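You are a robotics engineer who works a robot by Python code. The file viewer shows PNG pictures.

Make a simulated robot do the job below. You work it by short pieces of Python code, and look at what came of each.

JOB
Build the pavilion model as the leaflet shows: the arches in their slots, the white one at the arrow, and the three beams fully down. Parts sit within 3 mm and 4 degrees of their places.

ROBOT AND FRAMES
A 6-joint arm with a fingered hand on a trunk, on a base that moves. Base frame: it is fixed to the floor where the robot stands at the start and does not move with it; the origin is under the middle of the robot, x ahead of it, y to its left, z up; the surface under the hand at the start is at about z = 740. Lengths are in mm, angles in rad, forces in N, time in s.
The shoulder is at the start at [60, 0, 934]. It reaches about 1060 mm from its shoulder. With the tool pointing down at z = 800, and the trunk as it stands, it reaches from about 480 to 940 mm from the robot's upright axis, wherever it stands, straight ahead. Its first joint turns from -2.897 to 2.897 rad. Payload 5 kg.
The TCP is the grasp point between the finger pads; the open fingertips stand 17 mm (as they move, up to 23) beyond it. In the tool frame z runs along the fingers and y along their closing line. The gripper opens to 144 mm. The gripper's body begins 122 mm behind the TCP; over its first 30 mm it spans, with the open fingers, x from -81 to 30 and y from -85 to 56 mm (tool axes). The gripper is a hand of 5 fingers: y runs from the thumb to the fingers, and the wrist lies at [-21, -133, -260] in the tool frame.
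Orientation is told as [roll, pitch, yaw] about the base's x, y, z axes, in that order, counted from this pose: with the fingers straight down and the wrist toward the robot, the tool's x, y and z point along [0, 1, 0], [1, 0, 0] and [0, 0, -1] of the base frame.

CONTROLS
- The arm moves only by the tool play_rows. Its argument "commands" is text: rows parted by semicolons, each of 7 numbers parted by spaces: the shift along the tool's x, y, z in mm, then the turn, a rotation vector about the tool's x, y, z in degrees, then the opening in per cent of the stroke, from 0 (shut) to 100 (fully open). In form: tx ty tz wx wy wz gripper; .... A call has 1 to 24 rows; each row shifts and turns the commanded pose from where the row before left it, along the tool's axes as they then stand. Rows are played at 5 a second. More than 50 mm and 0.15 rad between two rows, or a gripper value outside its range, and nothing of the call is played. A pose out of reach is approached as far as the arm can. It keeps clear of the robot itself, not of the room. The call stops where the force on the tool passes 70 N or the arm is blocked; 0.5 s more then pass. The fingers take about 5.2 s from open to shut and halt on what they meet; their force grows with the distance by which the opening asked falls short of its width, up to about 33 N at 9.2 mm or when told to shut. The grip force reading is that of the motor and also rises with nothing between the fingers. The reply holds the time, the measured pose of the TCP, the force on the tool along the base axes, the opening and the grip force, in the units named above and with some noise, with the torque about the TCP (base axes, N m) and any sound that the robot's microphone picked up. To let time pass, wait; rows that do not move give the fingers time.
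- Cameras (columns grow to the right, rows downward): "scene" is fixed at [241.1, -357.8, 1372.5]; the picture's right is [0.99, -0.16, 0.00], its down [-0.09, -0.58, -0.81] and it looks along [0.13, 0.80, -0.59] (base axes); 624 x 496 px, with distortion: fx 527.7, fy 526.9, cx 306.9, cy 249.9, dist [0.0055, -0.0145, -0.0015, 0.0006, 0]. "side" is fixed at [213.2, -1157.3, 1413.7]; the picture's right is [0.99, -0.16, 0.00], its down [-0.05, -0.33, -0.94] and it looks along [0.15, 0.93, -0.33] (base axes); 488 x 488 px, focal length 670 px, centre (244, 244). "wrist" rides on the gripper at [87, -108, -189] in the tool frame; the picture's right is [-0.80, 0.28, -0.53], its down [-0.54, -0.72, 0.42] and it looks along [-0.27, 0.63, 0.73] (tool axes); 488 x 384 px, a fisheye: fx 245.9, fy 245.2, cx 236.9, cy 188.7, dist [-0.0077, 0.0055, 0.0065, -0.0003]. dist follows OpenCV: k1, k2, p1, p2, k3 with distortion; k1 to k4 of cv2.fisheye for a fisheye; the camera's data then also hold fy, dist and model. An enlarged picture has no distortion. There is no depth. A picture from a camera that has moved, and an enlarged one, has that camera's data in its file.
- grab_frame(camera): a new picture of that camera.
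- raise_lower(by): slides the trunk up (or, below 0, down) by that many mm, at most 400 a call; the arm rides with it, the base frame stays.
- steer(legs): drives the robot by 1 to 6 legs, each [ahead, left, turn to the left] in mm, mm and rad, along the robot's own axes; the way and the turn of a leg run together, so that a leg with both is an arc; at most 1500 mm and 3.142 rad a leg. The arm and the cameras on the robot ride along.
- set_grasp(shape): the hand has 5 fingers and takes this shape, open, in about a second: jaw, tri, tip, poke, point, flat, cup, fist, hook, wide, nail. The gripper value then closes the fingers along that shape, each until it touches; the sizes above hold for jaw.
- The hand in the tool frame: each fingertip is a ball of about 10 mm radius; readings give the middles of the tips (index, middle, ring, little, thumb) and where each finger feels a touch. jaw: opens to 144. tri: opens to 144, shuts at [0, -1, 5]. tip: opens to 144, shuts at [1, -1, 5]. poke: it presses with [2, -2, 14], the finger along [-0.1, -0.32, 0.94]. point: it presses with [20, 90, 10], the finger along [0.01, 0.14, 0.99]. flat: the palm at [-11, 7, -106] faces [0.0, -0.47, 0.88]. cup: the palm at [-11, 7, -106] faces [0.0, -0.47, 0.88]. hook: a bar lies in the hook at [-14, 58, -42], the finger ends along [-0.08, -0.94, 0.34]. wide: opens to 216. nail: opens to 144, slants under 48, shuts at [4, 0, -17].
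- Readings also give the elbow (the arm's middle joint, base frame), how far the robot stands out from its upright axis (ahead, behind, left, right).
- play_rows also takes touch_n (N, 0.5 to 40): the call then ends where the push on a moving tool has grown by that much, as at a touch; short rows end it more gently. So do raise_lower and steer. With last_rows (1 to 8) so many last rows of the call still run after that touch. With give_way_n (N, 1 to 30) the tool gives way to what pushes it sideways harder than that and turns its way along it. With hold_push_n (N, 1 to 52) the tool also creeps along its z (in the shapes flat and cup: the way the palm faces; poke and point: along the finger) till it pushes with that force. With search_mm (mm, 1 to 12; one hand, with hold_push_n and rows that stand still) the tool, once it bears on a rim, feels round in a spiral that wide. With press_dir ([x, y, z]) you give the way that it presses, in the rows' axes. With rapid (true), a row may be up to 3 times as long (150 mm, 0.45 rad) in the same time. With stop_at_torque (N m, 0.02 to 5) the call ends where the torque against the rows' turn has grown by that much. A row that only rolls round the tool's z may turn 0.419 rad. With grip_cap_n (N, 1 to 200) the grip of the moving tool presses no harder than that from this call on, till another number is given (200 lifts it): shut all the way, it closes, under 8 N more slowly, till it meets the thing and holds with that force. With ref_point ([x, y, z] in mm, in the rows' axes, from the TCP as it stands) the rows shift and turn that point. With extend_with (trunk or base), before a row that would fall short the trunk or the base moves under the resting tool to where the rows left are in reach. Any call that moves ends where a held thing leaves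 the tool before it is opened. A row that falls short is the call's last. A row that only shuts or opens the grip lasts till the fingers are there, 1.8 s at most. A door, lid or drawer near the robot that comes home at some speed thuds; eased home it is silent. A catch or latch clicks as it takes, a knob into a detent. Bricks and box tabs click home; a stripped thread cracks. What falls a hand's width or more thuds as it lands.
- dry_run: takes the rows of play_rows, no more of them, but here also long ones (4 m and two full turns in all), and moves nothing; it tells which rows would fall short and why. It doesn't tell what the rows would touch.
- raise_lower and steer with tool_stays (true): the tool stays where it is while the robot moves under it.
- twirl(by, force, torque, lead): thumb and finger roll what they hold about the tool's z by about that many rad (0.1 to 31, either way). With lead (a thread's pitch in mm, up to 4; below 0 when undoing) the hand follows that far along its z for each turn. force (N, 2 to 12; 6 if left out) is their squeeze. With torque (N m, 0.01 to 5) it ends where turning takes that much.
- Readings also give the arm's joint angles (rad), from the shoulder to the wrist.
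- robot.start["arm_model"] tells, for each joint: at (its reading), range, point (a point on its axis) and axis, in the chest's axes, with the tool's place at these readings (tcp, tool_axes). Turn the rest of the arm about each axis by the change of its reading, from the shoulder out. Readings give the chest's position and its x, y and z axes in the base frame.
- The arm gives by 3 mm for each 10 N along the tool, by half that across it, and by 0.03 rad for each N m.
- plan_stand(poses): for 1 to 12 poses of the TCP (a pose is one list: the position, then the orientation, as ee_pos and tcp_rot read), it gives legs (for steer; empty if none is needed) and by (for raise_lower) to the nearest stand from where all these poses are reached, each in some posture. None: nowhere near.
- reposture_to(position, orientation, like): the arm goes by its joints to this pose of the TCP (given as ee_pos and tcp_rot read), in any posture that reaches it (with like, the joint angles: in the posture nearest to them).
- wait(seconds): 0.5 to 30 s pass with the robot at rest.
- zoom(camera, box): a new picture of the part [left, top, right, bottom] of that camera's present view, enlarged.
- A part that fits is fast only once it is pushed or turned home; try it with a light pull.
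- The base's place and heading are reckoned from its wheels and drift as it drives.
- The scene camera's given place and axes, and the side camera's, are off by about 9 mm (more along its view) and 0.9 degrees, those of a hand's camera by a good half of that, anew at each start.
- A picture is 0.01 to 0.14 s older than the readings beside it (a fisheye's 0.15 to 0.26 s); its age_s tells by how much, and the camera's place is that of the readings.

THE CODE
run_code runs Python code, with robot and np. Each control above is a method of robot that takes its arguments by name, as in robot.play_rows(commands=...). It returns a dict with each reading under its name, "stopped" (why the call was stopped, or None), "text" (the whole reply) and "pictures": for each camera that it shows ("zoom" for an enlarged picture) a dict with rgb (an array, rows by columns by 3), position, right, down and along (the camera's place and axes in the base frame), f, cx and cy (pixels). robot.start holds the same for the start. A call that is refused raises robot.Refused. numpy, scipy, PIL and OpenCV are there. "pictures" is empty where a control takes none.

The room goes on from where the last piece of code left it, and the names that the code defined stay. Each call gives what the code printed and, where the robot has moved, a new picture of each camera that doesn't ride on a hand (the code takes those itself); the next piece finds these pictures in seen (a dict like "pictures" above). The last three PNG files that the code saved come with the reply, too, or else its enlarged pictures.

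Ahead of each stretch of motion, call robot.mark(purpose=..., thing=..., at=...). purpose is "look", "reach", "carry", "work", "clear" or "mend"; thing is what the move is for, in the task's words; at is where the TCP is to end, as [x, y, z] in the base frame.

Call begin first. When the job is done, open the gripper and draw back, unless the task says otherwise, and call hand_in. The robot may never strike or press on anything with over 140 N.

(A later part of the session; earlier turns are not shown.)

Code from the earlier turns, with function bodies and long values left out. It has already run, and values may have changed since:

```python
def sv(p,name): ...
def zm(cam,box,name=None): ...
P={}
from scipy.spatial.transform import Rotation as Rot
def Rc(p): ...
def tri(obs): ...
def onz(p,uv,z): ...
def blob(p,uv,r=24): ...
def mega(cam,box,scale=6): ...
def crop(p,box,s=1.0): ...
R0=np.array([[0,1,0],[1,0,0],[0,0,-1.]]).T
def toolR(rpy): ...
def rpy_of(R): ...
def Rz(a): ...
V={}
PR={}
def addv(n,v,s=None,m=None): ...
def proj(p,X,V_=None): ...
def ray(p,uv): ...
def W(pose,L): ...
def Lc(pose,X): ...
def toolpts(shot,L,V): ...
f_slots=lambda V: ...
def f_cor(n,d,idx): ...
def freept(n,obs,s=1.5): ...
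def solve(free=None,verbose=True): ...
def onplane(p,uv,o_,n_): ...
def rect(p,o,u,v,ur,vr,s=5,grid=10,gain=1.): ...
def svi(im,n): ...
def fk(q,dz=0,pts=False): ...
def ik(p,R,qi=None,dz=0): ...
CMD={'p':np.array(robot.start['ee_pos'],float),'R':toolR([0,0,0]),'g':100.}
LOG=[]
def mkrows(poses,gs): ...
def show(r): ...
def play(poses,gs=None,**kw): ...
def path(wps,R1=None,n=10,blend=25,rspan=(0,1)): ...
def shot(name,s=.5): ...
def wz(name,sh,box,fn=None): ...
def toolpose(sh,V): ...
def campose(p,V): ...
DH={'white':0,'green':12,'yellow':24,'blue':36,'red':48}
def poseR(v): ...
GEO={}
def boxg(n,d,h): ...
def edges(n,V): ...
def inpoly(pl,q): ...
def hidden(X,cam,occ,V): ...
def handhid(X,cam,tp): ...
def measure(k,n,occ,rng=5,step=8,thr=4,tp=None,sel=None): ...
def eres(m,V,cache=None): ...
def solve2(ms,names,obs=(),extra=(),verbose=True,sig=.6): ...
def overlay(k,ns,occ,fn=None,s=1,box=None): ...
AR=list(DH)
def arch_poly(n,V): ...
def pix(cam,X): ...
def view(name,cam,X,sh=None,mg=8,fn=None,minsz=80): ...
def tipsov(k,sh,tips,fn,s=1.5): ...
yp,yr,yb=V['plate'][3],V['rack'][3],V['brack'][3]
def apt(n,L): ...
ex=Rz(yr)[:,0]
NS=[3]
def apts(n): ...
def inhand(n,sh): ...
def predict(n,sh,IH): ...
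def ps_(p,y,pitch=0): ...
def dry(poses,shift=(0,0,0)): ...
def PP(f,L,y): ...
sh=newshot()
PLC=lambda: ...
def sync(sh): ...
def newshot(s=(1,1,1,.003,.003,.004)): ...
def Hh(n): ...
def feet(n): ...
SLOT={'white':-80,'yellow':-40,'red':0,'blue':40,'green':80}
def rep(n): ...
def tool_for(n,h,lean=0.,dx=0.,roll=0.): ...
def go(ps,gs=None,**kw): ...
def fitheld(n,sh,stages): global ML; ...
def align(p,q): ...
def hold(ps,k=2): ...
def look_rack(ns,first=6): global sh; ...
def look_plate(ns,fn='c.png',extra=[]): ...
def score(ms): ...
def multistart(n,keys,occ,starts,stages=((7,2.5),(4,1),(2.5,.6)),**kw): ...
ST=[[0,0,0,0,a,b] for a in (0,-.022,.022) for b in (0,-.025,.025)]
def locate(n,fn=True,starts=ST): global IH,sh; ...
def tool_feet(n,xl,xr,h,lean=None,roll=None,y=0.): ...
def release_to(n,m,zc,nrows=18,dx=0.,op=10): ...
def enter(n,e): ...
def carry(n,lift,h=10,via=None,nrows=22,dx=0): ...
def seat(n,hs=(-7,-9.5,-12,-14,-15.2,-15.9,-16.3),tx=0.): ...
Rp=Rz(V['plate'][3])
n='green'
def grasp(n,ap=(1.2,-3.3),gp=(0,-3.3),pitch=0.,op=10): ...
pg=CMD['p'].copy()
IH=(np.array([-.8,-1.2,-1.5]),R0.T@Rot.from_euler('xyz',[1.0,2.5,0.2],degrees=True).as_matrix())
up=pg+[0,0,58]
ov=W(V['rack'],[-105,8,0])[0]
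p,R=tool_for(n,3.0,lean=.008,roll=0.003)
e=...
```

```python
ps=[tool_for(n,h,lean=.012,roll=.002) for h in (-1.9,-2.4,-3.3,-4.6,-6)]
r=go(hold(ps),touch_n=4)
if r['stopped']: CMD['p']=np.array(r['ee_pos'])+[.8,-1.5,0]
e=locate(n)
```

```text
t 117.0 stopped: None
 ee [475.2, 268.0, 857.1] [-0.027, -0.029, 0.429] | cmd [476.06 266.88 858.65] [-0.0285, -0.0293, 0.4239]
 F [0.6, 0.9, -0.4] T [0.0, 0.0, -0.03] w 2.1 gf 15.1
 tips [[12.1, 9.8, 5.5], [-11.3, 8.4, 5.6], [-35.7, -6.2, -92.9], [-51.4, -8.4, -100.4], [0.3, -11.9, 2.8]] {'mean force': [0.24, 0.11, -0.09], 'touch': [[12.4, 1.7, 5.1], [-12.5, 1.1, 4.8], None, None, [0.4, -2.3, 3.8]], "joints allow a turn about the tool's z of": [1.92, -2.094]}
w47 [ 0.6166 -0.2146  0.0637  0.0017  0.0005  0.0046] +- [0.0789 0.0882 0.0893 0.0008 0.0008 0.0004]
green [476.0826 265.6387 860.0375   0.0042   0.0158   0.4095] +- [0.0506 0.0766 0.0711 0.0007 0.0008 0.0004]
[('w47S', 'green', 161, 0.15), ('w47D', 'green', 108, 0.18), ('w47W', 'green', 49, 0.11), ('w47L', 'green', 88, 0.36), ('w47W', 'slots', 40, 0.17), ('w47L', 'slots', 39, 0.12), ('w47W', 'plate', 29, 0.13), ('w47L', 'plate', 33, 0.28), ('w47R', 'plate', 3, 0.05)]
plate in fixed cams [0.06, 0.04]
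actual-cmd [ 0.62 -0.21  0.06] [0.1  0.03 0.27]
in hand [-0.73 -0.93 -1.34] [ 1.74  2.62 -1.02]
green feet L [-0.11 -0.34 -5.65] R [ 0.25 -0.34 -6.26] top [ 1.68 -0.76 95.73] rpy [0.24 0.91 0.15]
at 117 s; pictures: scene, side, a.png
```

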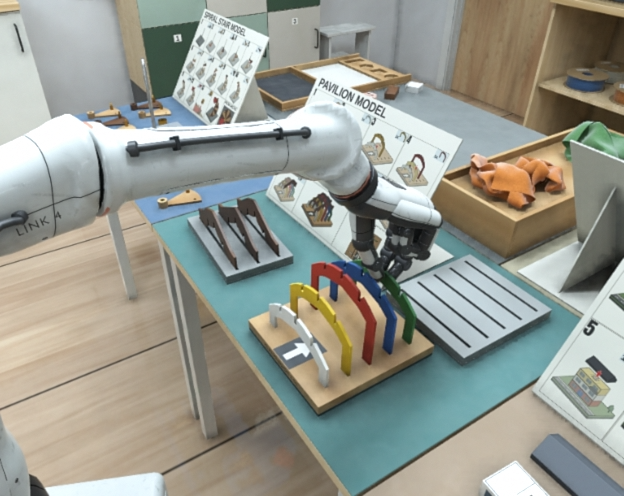

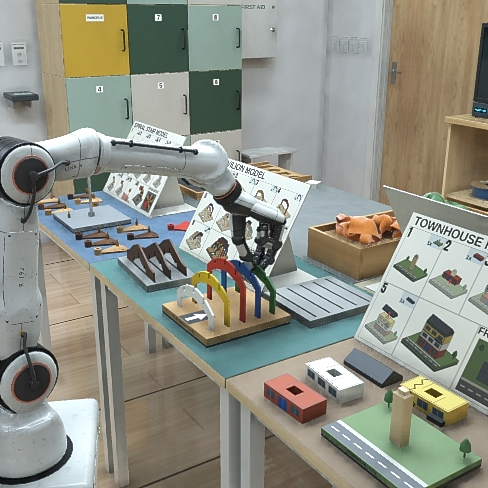

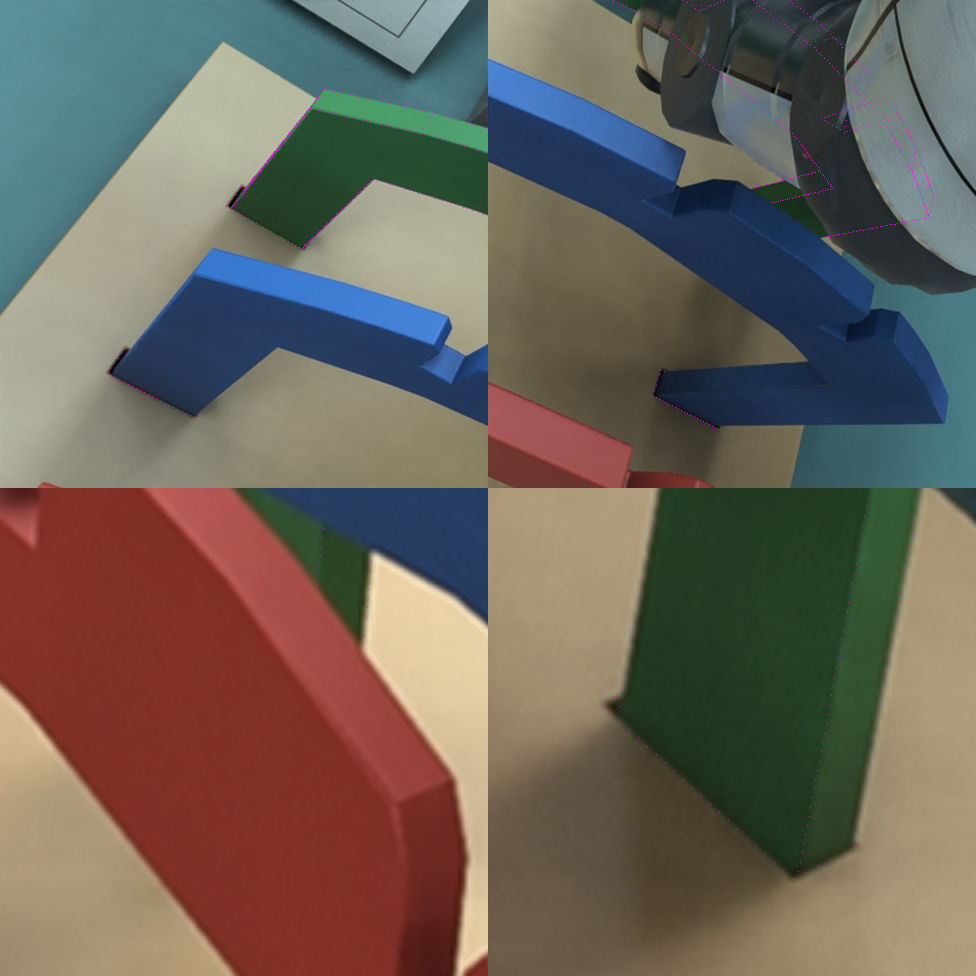

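```python
top=Lc(V['plate'],V[n][:3])[0]-[SLOT[n],0,0];h0=top[2]-Hh(n);pv=np.array([0,-1,4.]);c=CMD['p']+CMD['R']@pv;ps=[]
for i,h in enumerate((-7,-9,-11.5,-13.7,-15.1,-15.9,-16.3)):
    u=min(1,(i+1)/4);R=Rot.from_rotvec(Rp[:,1]*np.radians(5)*u+[0,0,-.002*u]).as_matrix()@CMD['R']
    ps.append((c+Rp@[(.9-top[0])*u,-top[1]*u,h-h0]-R@pv,R))
r=go(hold(ps,2),touch_n=4)
if r['stopped']: CMD['p']=np.array(r['ee_pos'])+[.8,-1.5,0]
IH=(IH[0],CMD['R'].T@poseR(V[n]))
e=locate(n,fn=False);look_plate(['red','blue','green']);
```

```text
t 119.0 stopped: None
 ee [474.8, 268.1, 848.5] [-0.028, 0.054, 0.424] | cmd [475.98 267.19 848.28] [-0.025, 0.0578, 0.4265]
 F [-0.4, 0.3, 0.3] T [0.05, -0.07, 0.02] w 2.1 gf 15.0
 tips [[12.1, 9.8, 5.5], [-11.3, 8.4, 5.6], [-35.7, -6.2, -92.9], [-51.4, -8.4, -100.4], [0.1, -12.2, 4.4]] {'mean force': [0.28, 0.53, 0.39], 'touch': [[13.0, 2.3, 6.3], [-12.5, 1.3, 6.2], None, None, [0.4, -4.1, 3.3]], "joints allow a turn about the tool's z of": [1.92, -2.094]}
w48 [-0.6902 -0.2463  0.6694 -0.0014 -0.0053 -0.0036] +- [0.0718 0.083  0.0777 0.0008 0.0009 0.0004]
green [474.2425 265.7335 850.2872  -0.0015   0.0003   0.4064] +- [0.0599 0.0985 0.1017 0.0011 0.001  0.0005]
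[('w48S', 'green', 143, 0.15), ('w48D', 'green', 90, 0.21), ('w48W', 'green', 47, 0.14), ('w48L', 'green', 79, 0.28), ('w48W', 'slots', 42, 0.17), ('w48L', 'slots', 42, 0.2), ('w48W', 'plate', 29, 0.27), ('w48L', 'plate', 38, 0.23), ('w48R', 'slots', 3, 0.21), ('w48R', 'plate', 3, 0.06)]
plate in fixed cams [0.57, 0.05]
actual-cmd [-0.69 -0.25  0.67] [-0.08 -0.3  -0.21]
in hand [-0.71 -1.52 -1.23] [ 1.59 -3.02 -1.02]
green feet L [  0.04  -0.1  -15.83] R [ -0.05  -0.1  -15.61] top [ 0.03  0.06 85.98] rpy [-0.09  0.02 -0.03]
[('L49S', 'red', 231, 0.18), ('L49S', 'blue', 204, 0.18), ('L49S', 'green', 115, 0.14), ('L49D', 'red', 147, 0.2), ('L49D', 'blue', 124, 0.2), ('L49D', 'green', 75, 0.16), ('L49S', 'plate', 65, 0.23)]
red feet L [ -0.13   0.24 -15.47] R [ -0.21   0.24 -15.41] top [  2.83   0.29 122.22] rpy [-0.02  1.25 -0.03]
blue feet L [ -0.09  -0.51 -15.38] R [ -0.03  -0.51 -15.37] top [  1.51  -0.5  110.31] rpy [-0.    0.72  0.02]
green feet L [ -0.2   -0.3  -14.99] R [ -0.19  -0.3  -15.2 ] top [-0.46 -0.44 86.6 ] rpy [ 0.08 -0.15  0.  ]
at 119 s; pictures: scene, side, c.png
```

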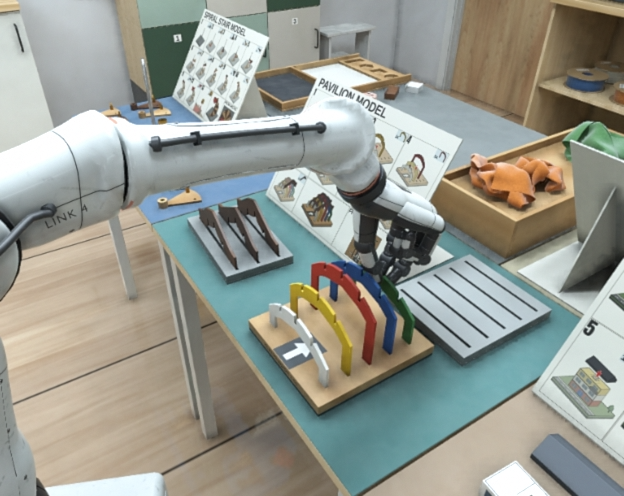

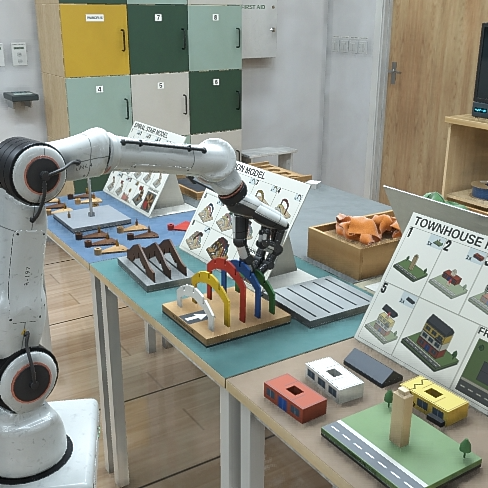

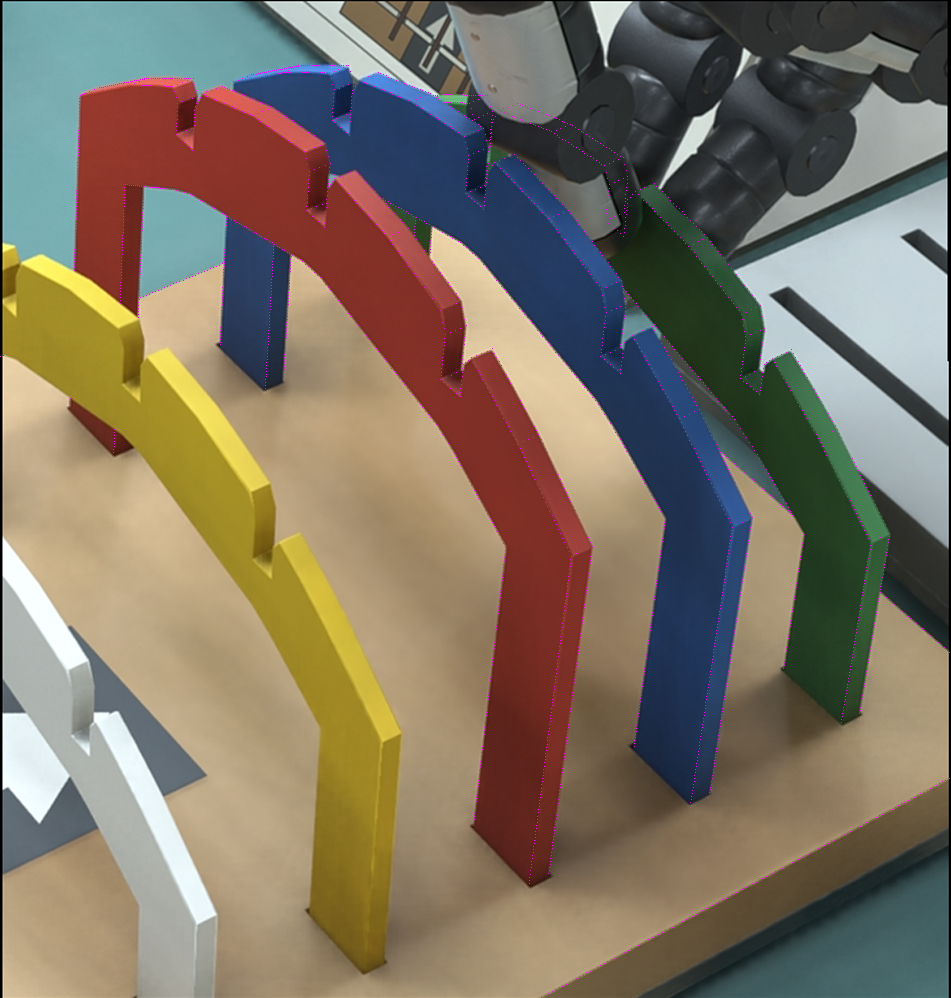

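```python
addv('bshape',[2.95,6.5,24.5,15,7,3,100,4.9],[.3,1,1,1,2,1,1,.1])
def beam_poly(V):
    h,m,T,B,F,ed,L,t=V['bshape'];ys=[-L,-80,-40,0,40,80,L];zs=[-48-ed,-48,-24,0,-12,-36,-36-ed];c=lambda y:np.interp(y,ys,zs)
    top=[(-L,c(-L)+T)]+[(y+s*h,c(y+s*h)+T) for y in ys[1:-1] for s in (-1,1)]+[(L,c(L)+T)]
    bot=[(L,c(L)-B)]
    for y in ys[-2:0:-1]: bot+=[(y+m,c(y+m)-B),(y+h,min(c(y+m)-B+F,c(y)-.5)),(y+h,c(y)),(y-h,c(y)),(y-h,min(c(y-m)-B+F,c(y)-.5)),(y-m,c(y-m)-B)]
    return np.array(top+bot+[(-L,c(-L)-B)]),t
BM=['b1','b2','b3']
for b in BM: GEO[b]=lambda V,b=b:(V[b][:3],poseR(V[b]),*beam_poly(V))
for b,x,y,fl in (('b1',-44.3,1.5,0),('b2',-.3,-1.7,np.pi),('b3',43.5,.8,0)):
    addv(b,[*W(V['brack'],[x,y,46.7])[0],-.059,0,yb+fl],[5,5,5,.1,.1,.1])
P['S_beamg']=dict(P['S_beam'],rgb=(255*(P['S_beam']['rgb']/255.)**.75).astype(np.uint8));P['D_beamg']=dict(P['D_beam'],rgb=(255*(P['D_beam']['rgb']/255.)**.75).astype(np.uint8))
for it,(rng,sg) in enumerate([(6,2),(4,1),(3,.6),(2.5,.5)]):
    MB=[measure(k,b,BM+['brack'],rng=rng,step=6,thr=2.5) for k in ('S_beamg','D_beamg') for b in BM+['brack']]
    solve2(MB,BM+(['bshape','brack','bdim'] if it else []),verbose=it==3,sig=sg)
for b in BM: print(b,Lc(V['brack'],V[b][:3]),np.degrees(V[b][3:]-[0,0,V['brack'][3]]))
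overlay('S_beamg',BM+['brack'],BM+['brack'],'a.png',1.6);overlay('D_beamg',BM+['brack'],BM+['brack'],'b.png',2);
```

```text
b1 [213.0914 532.3384 806.0094  -0.0602   0.0024   0.336 ] +- [0.0276 0.2255 0.1685 0.001  0.0008 0.0004]
b2 [256.0083 542.9509 806.0086  -0.0596  -0.0015   3.4777] +- [0.0264 0.2442 0.1769 0.001  0.0009 0.0005]
b3 [296.214  561.1353 806.1086  -0.0596   0.0012   0.3358] +- [0.0274 0.2504 0.1775 0.001  0.0009 0.0005]
bshape [ 2.8815  5.5683 24.9142 14.6941  9.1173  3.9436 99.4043  4.9332] +- [0.0873 0.298  0.1078 0.1111 0.8385 0.1017 0.1024 0.0176]
brack [255.1898 544.5323 760.1981   0.3352] +- [0.0238 0.1033 0.0604 0.0003]
bdim [ 69.9347 115.1549] +- [0.0214 0.0385]
[('S_beamg', 'b1', 172, 0.11), ('S_beamg', 'b2', 169, 0.08), ('S_beamg', 'b3', 176, 0.12), ('S_beamg', 'brack', 194, 0.03), ('D_beamg', 'b1', 108, 0.15), ('D_beamg', 'b2', 102, 0.16), ('D_beamg', 'b3', 101, 0.1), ('D_beamg', 'brack', 113, 0.03)]
b1 [[-43.77   2.33  45.81]] [-3.45  0.13  0.05]
b2 [[ 0.25 -1.76 45.81]] [ -3.42  -0.09 180.05]
b3 [[44.2   2.18 45.91]] [-3.41  0.07  0.03]
at 119 s; pictures: a.png, b.png
```

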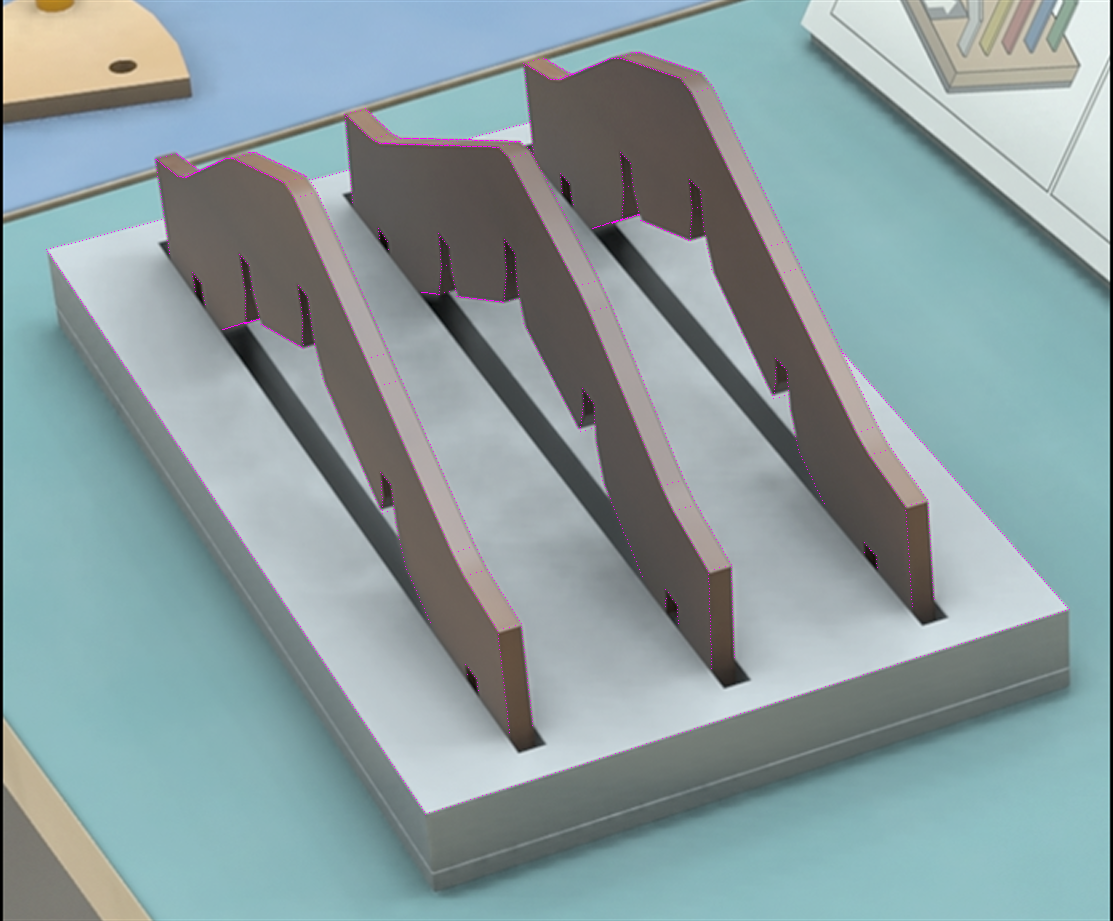

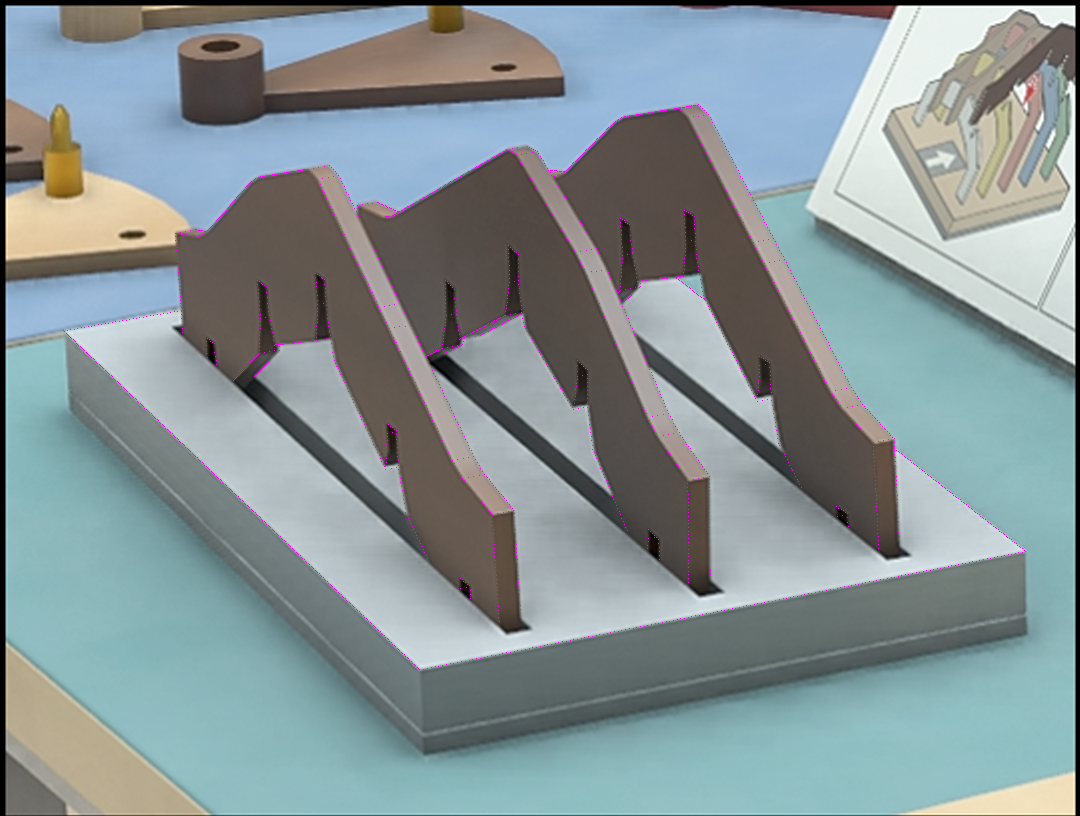

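```python
yb=V['brack'][3]
def bgrasp_pose(b):
    return apt(b,[0,18,13.3]),toolR([.03 if b=='b2' else -.03,0,yb])
robot.mark(purpose='clear',thing='green arch',at=W(V['plate'],[85,0,160])[0].tolist())
p0=CMD['p'].copy()
r=go([(p0+Rp@d,CMD['R']) for d in np.array([[.5,0,.8],[1.6,0,3.5],[1.8,0,10],[2,0,20],[3,0,34],[4,0,50],[5,0,64],[5,0,74]])],[8.8,8.8,8.8,8.8,8.8,12,18,24])
g,R=bgrasp_pose('b3');ov=g+[0,0,42]
robot.mark(purpose='reach',thing='first beam',at=g.tolist())
r=robot.set_grasp(shape='tip');show(r);CMD['g']=100
z=CMD['p'][2]+3
ps=hold(path([np.r_[W(V['plate'],[55,100,0])[0][:2],z],np.r_[ov[:2],z],ov],R,n=22,blend=50,rspan=(.1,.9)),2)
r=go(ps,11)
```

```text
t 121.9 stopped: None
 ee [481.8, 270.1, 921.5] [-0.025, 0.056, 0.424] | cmd [479.88 268.93 922.95] [-0.0284, 0.0535, 0.4227]
 F [-0.1, 0.1, -0.4] T [0.0, 0.04, -0.02] w 35.8 gf 0.1
 tips [[12.8, 27.5, 4.8], [-12.2, 27.2, 5.4], [-34.4, -10.2, -79.3], [-51.1, -12.1, -88.5], [-1.0, -28.5, 4.3]] {"joints allow a turn about the tool's z of": [1.571, -1.745]}
t 122.8 stopped: None
 ee [481.9, 270.0, 921.2] [-0.025, 0.056, 0.424] | cmd [479.88 268.93 922.95] [-0.0284, 0.0535, 0.4227]
 F [-0.1, -1.6, 0.9] T [0.01, 0.0, -0.01] w 140.5 gf 0.0
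 tips [[1.6, 80.0, 3.5], [-12.6, -5.5, -64.1], [-34.4, -10.2, -79.3], [-51.1, -12.1, -88.5], [0.4, -82.1, 2.7]] {}
t 127.8 stopped: None
 ee [290.1, 579.8, 859.7] [-0.028, 0.006, 0.333] | cmd [290.05 578.85 860.31] [-0.03, 0.0, 0.3352]
 F [-0.6, -0.1, 0.2] T [-0.02, 0.0, 0.02] w 15.2 gf 0.1
 tips [[1.3, 16.6, 5.6], [-11.6, -4.9, -67.0], [-34.4, -10.2, -79.3], [-51.6, -12.4, -87.8], [-0.8, -18.1, 3.9]] {'mean force': [-0.23, -0.31, 0.12], "joints allow a turn about the tool's z of": [0.698, -1.92]}
at 128 s; pictures: scene, side
```

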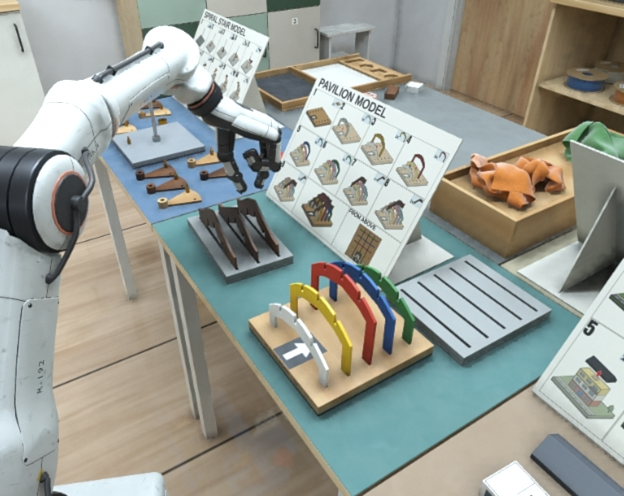

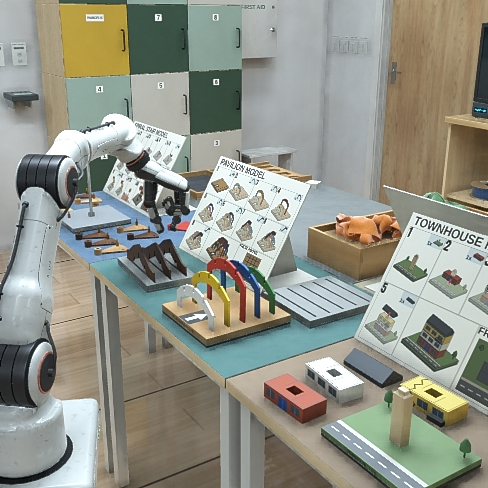

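```python
CAPS=[((0,-15,4),(1,-26,-25),14),((1,-26,-25),(0,-42,-73),17),((0,-42,-73),(5,-50,-130),25),((1,13,5),(8,34,-12),14),((8,34,-12),(12,46,-45),15),((-12,-5,-67),(-12,25,-50),16),((-12,25,-50),(-12,50,-62),16),((-40,-10,-75),(-45,30,-60),22),((-60,-10,-75),(-65,25,-62),18)]
look_plate(AR)
def gam(k): P[k]['rgb']=(255*(P[k]['rgb']/255.)**.75).astype(np.uint8)
def look_brack(ns,first=6):
    global sh
    sh=newshot((2,2,2,.005,.005,.008));X=np.concatenate([apts(n) for n in ns]+[apts('brack')]);occ=BM+['brack']
    view(sh+'S','scene',np.r_[X,[CMD['p']+[0,0,30]]],sh);view(sh+'D','side',np.r_[X,[CMD['p']+[0,0,30]]],sh);view(sh+'W','wrist',X,sh)
    for c in 'SDW': gam(sh+c)
    for rng,sg in [(first,2),(4,.8),(2.5,.5)]: solve2([measure(sh+c,n,occ,rng=rng,step=8,thr=2.5) for c in 'SD' for n in ns],list(ns),verbose=False,sig=sg)
    for rng,sg in [(8,3),(5,1.5),(3,.6)]: solve2([measure(sh+'W',n,occ,rng=rng,step=10,thr=2.5) for n in list(ns)+['brack']],[sh],verbose=False,sig=sg)
    M=[measure(sh+c,n,occ,rng=2.5,step=8,thr=2.5) for c in 'SDW' for n in list(ns)+['brack']];solve2(M,[sh]+list(ns),verbose=False,sig=.5)
    print([(m['k'],m['n'],len(m['I']),round(float(np.median(abs(eres(m,V)))),2)) for m in M if m])
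    for n in ns: print(n,Lc(V['brack'],V[n][:3]),np.degrees(V[n][3:]-[0,0,V['brack'][3]]))
    sync(sh);print('tcp in rack',Lc(V['brack'],CMD['p']));sv(P[sh+'S'],'a.png');overlay(sh+'W',list(ns)+['brack'],occ,'b.png',1.5)
look_brack(BM)
tipsov(sh+'S',sh,LOG[-1][2]['fingertips'],'a.png',1.2)
```

```text
[('L50S', 'white', 175, 0.23), ('L50S', 'green', 140, 0.13), ('L50S', 'yellow', 211, 0.15), ('L50S', 'blue', 154, 0.49), ('L50S', 'red', 224, 0.18), ('L50D', 'white', 110, 0.22), ('L50D', 'green', 81, 0.18), ('L50D', 'yellow', 116, 0.16), ('L50D', 'blue', 104, 0.47), ('L50D', 'red', 151, 0.18), ('L50S', 'plate', 170, 0.07)]
white feet L [  0.03  -0.31 -15.41] R [  0.1   -0.31 -15.67] top [-0.1  -0.47 74.15] rpy [ 0.1  -0.11  0.02]
green feet L [ -0.02  -0.41 -15.31] R [ -0.09  -0.41 -15.32] top [-0.26 -0.42 86.38] rpy [ 0.   -0.12 -0.03]
yellow feet L [  0.03  -0.27 -15.65] R [ -0.05  -0.27 -15.47] top [ 0.   -0.13 98.13] rpy [-0.07  0.01 -0.03]
blue feet L [ -3.23  -4.77 -20.3 ] R [-3.05 -4.32 -8.85] top [  2.22   5.32 110.62] rpy [-4.5   2.44 -0.12]
red feet L [ -0.19   0.19 -15.49] R [ -0.28   0.19 -15.37] top [  2.89   0.3  122.23] rpy [-0.05  1.3  -0.04]
[('w51S', 'b1', 130, 0.23), ('w51S', 'b2', 126, 0.2), ('w51S', 'b3', 123, 0.14), ('w51S', 'brack', 143, 0.06), ('w51D', 'b1', 84, 0.16), ('w51D', 'b2', 78, 0.16), ('w51D', 'b3', 74, 0.13), ('w51D', 'brack', 80, 0.1), ('w51W', 'b1', 59, 0.39), ('w51W', 'b2', 53, 0.2), ('w51W', 'b3', 26, 0.11), ('w51W', 'brack', 94, 0.04)]
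b1 [[-43.94   1.91  46.07]] [-3.41  0.01  0.02]
b2 [[ 0.23 -1.95 45.84]] [ -3.5   -0.07 180.04]
b3 [[44.26  2.32 45.82]] [-3.39 -0.08  0.06]
actual-cmd [0.91 0.34 0.46] [-0.05  0.44 -0.17]
tcp in rack [[ 45.18  20.97 100.58]]
at 128 s; pictures: c.png, b.png, a.png
```

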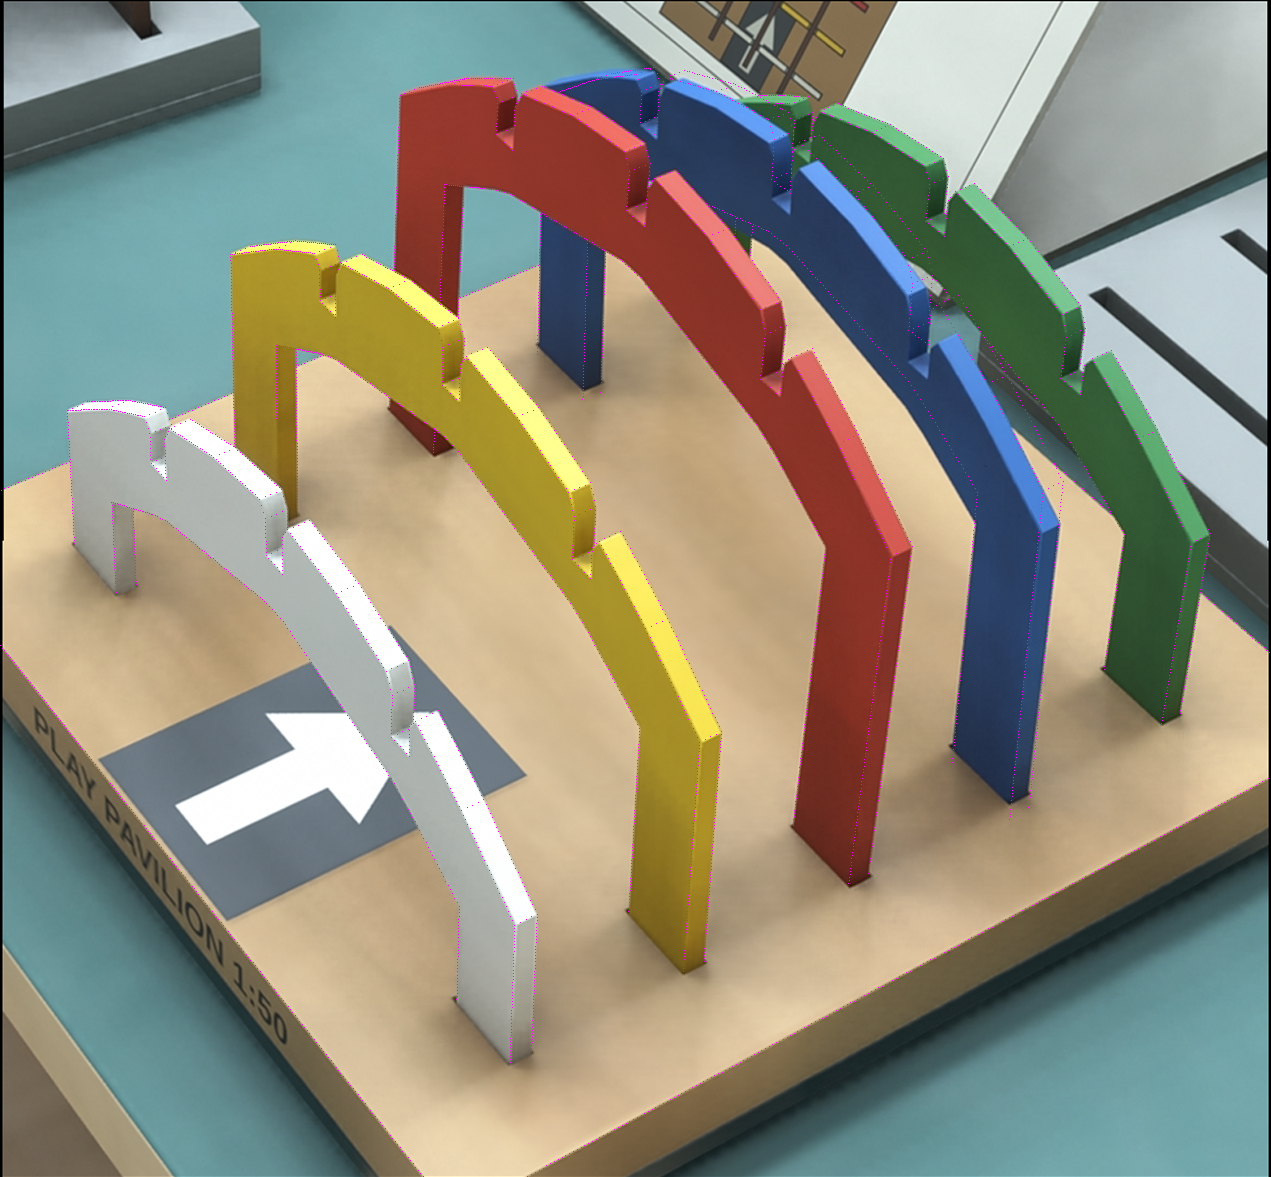

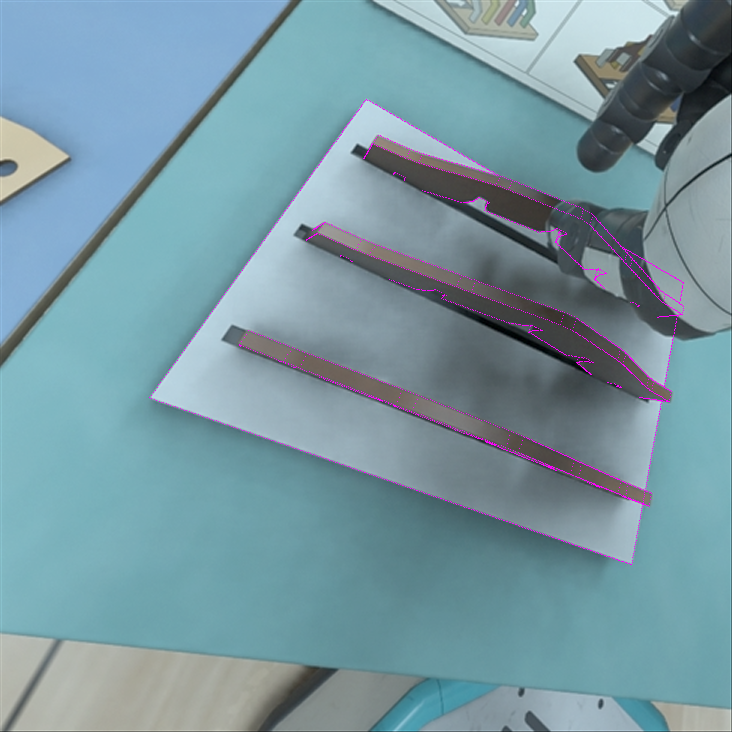

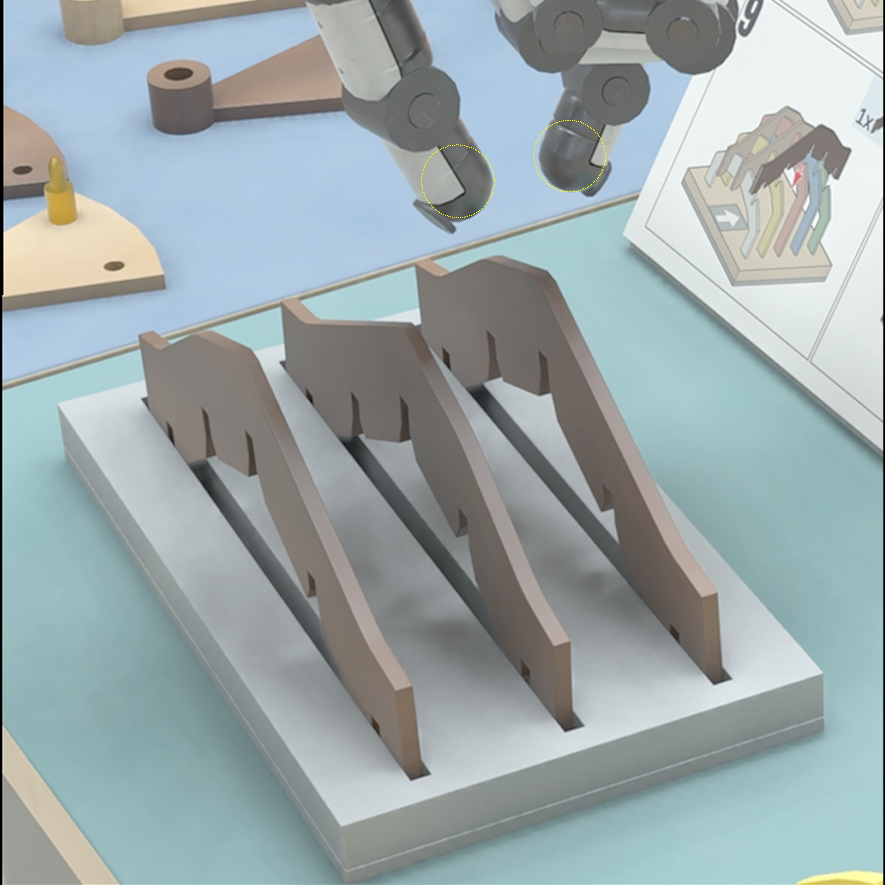

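```python
def nominal(n,lean=0.): return np.r_[W(V['plate'],[SLOT[n]+lean*(Hh(n)-3),-.1,74.1+DH[n]])[0],0,lean,V['plate'][3]]
PLACED=[]
def fit_arches(keys,ns,tp=None,occ=None):
    occ=occ or AR+BM+['plate']
    for n in ns:
        V[n]=nominal(n);multistart(n,keys,occ,[nominal(n,l)-nominal(n) for l in (0,-.018,.018)],stages=((5,1.5),(3,.7),(2.5,.5)),tp=tp)
def look_plate(ns,fn='c.png'):
    for n in ns: V[n]=nominal(n,np.clip(V[n][4],-.03,.03))
    X=np.concatenate([apts(n) for n in list(ns)+PLACED]);k='L%d'%NS[0];NS[0]+=1;tp=(CMD['p'],CMD['R'])
    view(k+'S','scene',X);view(k+'D','side',X);fit_arches([k+'S',k+'D'],ns,tp)
    for n in ns: rep(n)
    if fn: overlay(k+'S',list(ns)+PLACED+['plate'],AR+BM+['plate'],fn,1.2)
    return k
ORD=['white','yellow','red','blue','green']
V['blue']=nominal('blue');fit_arches(['L50S','L50D'],['blue','green'])
for n in ORD: rep(n)
def bgrasp(b):
    g,R=bgrasp_pose(b);R=toolR([.03 if b=='b2' else -.03,-.03,yb]);g=g+Rz(yb)[:,0]*.6
    r=go(path([g+[0,0,24],g],R,n=9,blend=8),11,touch_n=4)
    if r['stopped']: raise RuntimeError('touch')
    r=go(hold([(g,R)],1),0,grip_cap_n=15);return r
r=bgrasp('b3');look_brack(BM);IH=inhand('b3',sh);print(IH[0],np.degrees(Rot.from_matrix(R0@IH[1]).as_euler('xyz')))
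```

```text
white feet L [  0.03  -0.31 -15.41] R [  0.1   -0.31 -15.67] top [-0.1  -0.47 74.15] rpy [ 0.1  -0.11  0.02]
yellow feet L [  0.03  -0.27 -15.65] R [ -0.05  -0.27 -15.47] top [ 0.   -0.13 98.13] rpy [-0.07  0.01 -0.03]
red feet L [ -0.19   0.19 -15.49] R [ -0.28   0.19 -15.37] top [  2.89   0.3  122.23] rpy [-0.05  1.3  -0.04]
blue feet L [  0.03  -0.52 -15.45] R [ -0.01  -0.52 -15.35] top [ -2.29  -0.43 110.27] rpy [-0.04 -1.05 -0.01]
green feet L [  0.11  -0.34 -15.41] R [  0.    -0.34 -15.39] top [-0.18 -0.33 86.29] rpy [-0.01 -0.13 -0.04]
t 130.4 stopped: None
 ee [289.0, 580.4, 818.1] [-0.03, -0.034, 0.342] | cmd [290.58 579.18 818.23] [-0.03, -0.03, 0.3352]
 F [-0.3, -0.2, 0.3] T [0.0, -0.02, 0.0] w 15.2 gf 0.0
 tips [[1.3, 16.6, 5.6], [-11.6, -4.9, -67.0], [-34.4, -10.2, -79.3], [-51.6, -12.4, -87.8], [-0.8, -18.1, 3.9]] {"joints allow a turn about the tool's z of": [0.873, -2.094]}
t 132.1 stopped: None
 ee [289.1, 580.4, 818.1] [-0.03, -0.034, 0.342] | cmd [290.58 579.18 818.23] [-0.03, -0.03, 0.3352]
 F [-0.5, 0.2, -0.2] T [0.0, -0.02, -0.03] w 1.1 gf 14.8
 tips [[2.5, 9.2, 5.7], [-11.9, -5.2, -79.2], [-34.7, -9.4, -89.8], [-52.2, -9.0, -96.8], [0.0, -12.2, 3.7]] {'mean force': [-0.09, -0.05, 0.35], 'touch': [[1.9, 1.9, 5.7], None, None, None, [0.2, -3.0, 4.6]], "joints allow a turn about the tool's z of": [0.873, -2.094]}
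[('w52S', 'b1', 132, 0.24), ('w52S', 'b2', 128, 0.18), ('w52S', 'b3', 116, 0.17), ('w52S', 'brack', 142, 0.05), ('w52D', 'b1', 85, 0.2), ('w52D', 'b2', 74, 0.15), ('w52D', 'b3', 71, 0.15), ('w52D', 'brack', 80, 0.07), ('w52W', 'b1', 63, 0.2), ('w52W', 'b2', 53, 0.1), ('w52W', 'b3', 28, 0.03), ('w52W', 'brack', 95, 0.06)]
b1 [[-44.02   1.77  46.13]] [-3.42 -0.04  0.01]
b2 [[ 0.16 -2.04 45.89]] [ -3.5   -0.03 180.04]
b3 [[44.69  2.34 46.78]] [-2.9   0.43  0.28]
actual-cmd [ 0.15  0.51 -0.28] [ 0.02 -0.15  0.3 ]
tcp in rack [[45.13 21.51 57.76]]
[-18.82  -0.89  11.53] [-1.15  2.3   0.05]
at 132 s; pictures: scene, side, a.png, b.png
```

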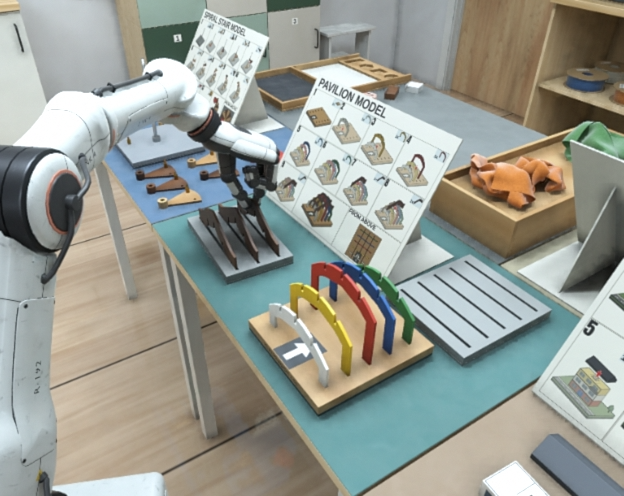

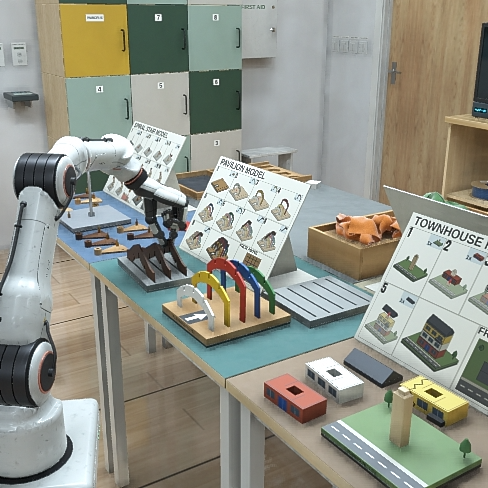

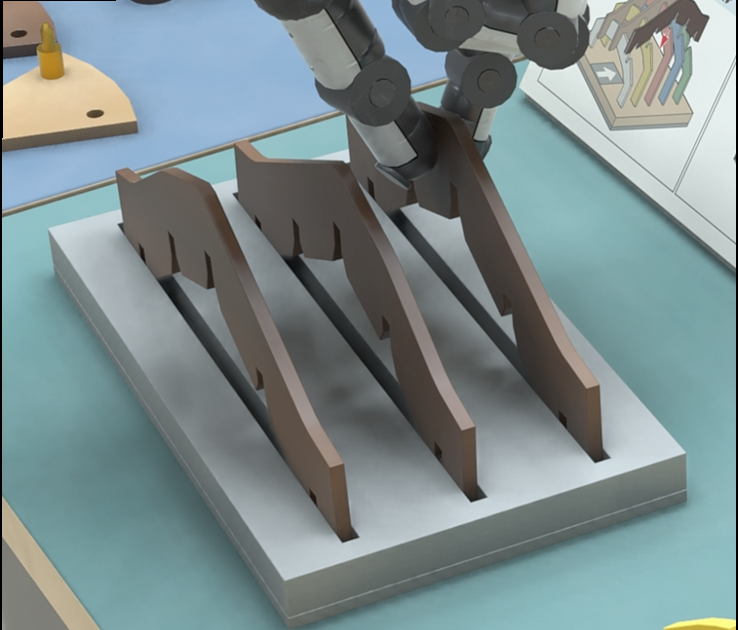

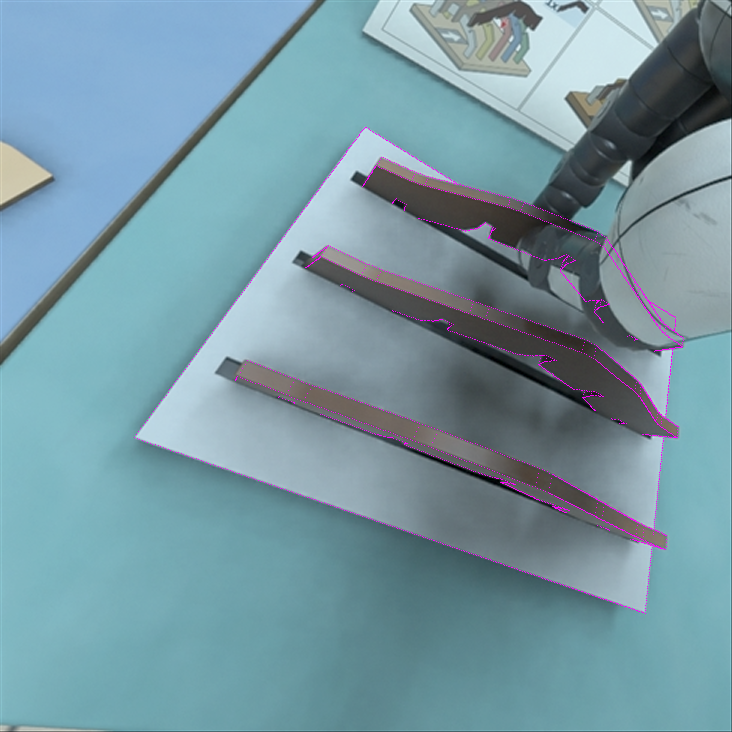

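```python
BY={'b3':44,'b2':0,'b1':-44}
def notch(n,y): 
    d=V['adim'][5]+(V['atop'][6]+V['rise'][AR.index(n)]*(44/82)**2 if y else 0);return apt(n,[0,y,-d])
def seatz(y): return Lc(V['plate'],notch('red',y))[0,2]
print([seatz(y) for y in (44,0,-44)])
def btool(b,h,dx=0.,dy=0.,roll=0.,lean=0.):
    Ra=Rot.from_euler('xyz',[roll,lean,V['plate'][3]-np.pi/2]).as_matrix();o=W(V['plate'],[dx,BY[b]+dy,seatz(BY[b])+h])[0];R=Ra@IH[1].T
    return o-R@IH[0],R
def ihp(b):
    F=Rz(np.pi) if b=='b2' else np.eye(3);print('in hand',IH[0],np.degrees(Rot.from_matrix(R0@IH[1]@F).as_euler('xyz')))
def blift(b):
    global sh,IH
    robot.mark(purpose='carry',thing={'b3':'first beam','b2':'second beam','b1':'third beam'}[b],at=btool(b,0)[0].tolist())
    r=go(hold(path([CMD['p']+[0,0,30]],n=7),1),touch_n=6)
    assert not r['stopped']
    sh=newshot((2,2,2,.005,.005,.008));predict(b,sh,IH);X=np.r_[apts(b),apts('brack')];occ=BM+['brack']
    view(sh+'S','scene',X,sh);view(sh+'D','side',X,sh);view(sh+'W','wrist',X,sh)
    for c in 'SDW': gam(sh+c)
    multistart(b,[sh+'S',sh+'D'],occ,[[0,0,0,a,0,y] for a in (0,.04,-.04) for y in (0.03,0,-.03,-.06,-.09,-.12)],thr=2.5)
    for rng,sg in [(8,3),(5,1.5),(3,.6)]: solve2([measure(sh+'W',n,occ,rng=rng,step=10,thr=2.5) for n in [m for m in BM if m not in PLACED]+['brack']],[sh],verbose=False,sig=sg)
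    M=[measure(sh+c,n,occ,rng=2.5,step=8,thr=2.5) for c in 'SDW' for n in (b,'brack')];solve2(M,[sh,b],sig=.5)
    sync(sh);IH=inhand(b,sh);ihp(b)
    overlay(sh+'S',[b],occ,'a.png',1.3);overlay(sh+'W',[b],occ,'b.png',1.5)
blift('b3')
```

```text
[np.float64(98.58219044630917), np.float64(108.96651616876491), np.float64(98.65647083012041)]
t 134.6 stopped: None
 ee [290.9, 581.1, 846.8] [-0.03, -0.034, 0.342] | cmd [290.73 579.69 847.95] [-0.0305, -0.0326, 0.3404]
 F [-0.7, -0.3, 0.4] T [0.02, 0.02, 0.0] w 1.1 gf 15.2
 tips [[2.5, 9.2, 5.7], [-11.8, -3.1, -82.6], [-35.2, -6.9, -93.1], [-52.8, -8.5, -100.4], [0.2, -10.4, 3.9]] {'touch': [[1.9, 2.0, 5.0], None, None, None, [-0.2, -2.6, 3.1]], "joints allow a turn about the tool's z of": [0.698, -1.92]}
w53 [0.1986 0.2654 0.5235 0.0029 0.0065 0.0001] +- [0.1919 0.2075 0.3511 0.0021 0.0021 0.0005]
b3 [297.7749 562.3301 836.2451  -0.0444   0.0321   0.3841] +- [0.0302 0.179  0.1036 0.0008 0.0007 0.0003]
[('w53S', 'b3', 153, 0.16), ('w53S', 'brack', 160, 0.05), ('w53D', 'b3', 96, 0.12), ('w53D', 'brack', 93, 0.1), ('w53W', 'b3', 36, 0.09), ('w53W', 'brack', 83, 0.05)]
actual-cmd [0.2  0.27 0.52] [0.17 0.37 0.01]
in hand [-18.58   0.23  12.72] [-1.01  3.35  2.6 ]
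at 135 s; pictures: scene, side, a.png, b.png
```

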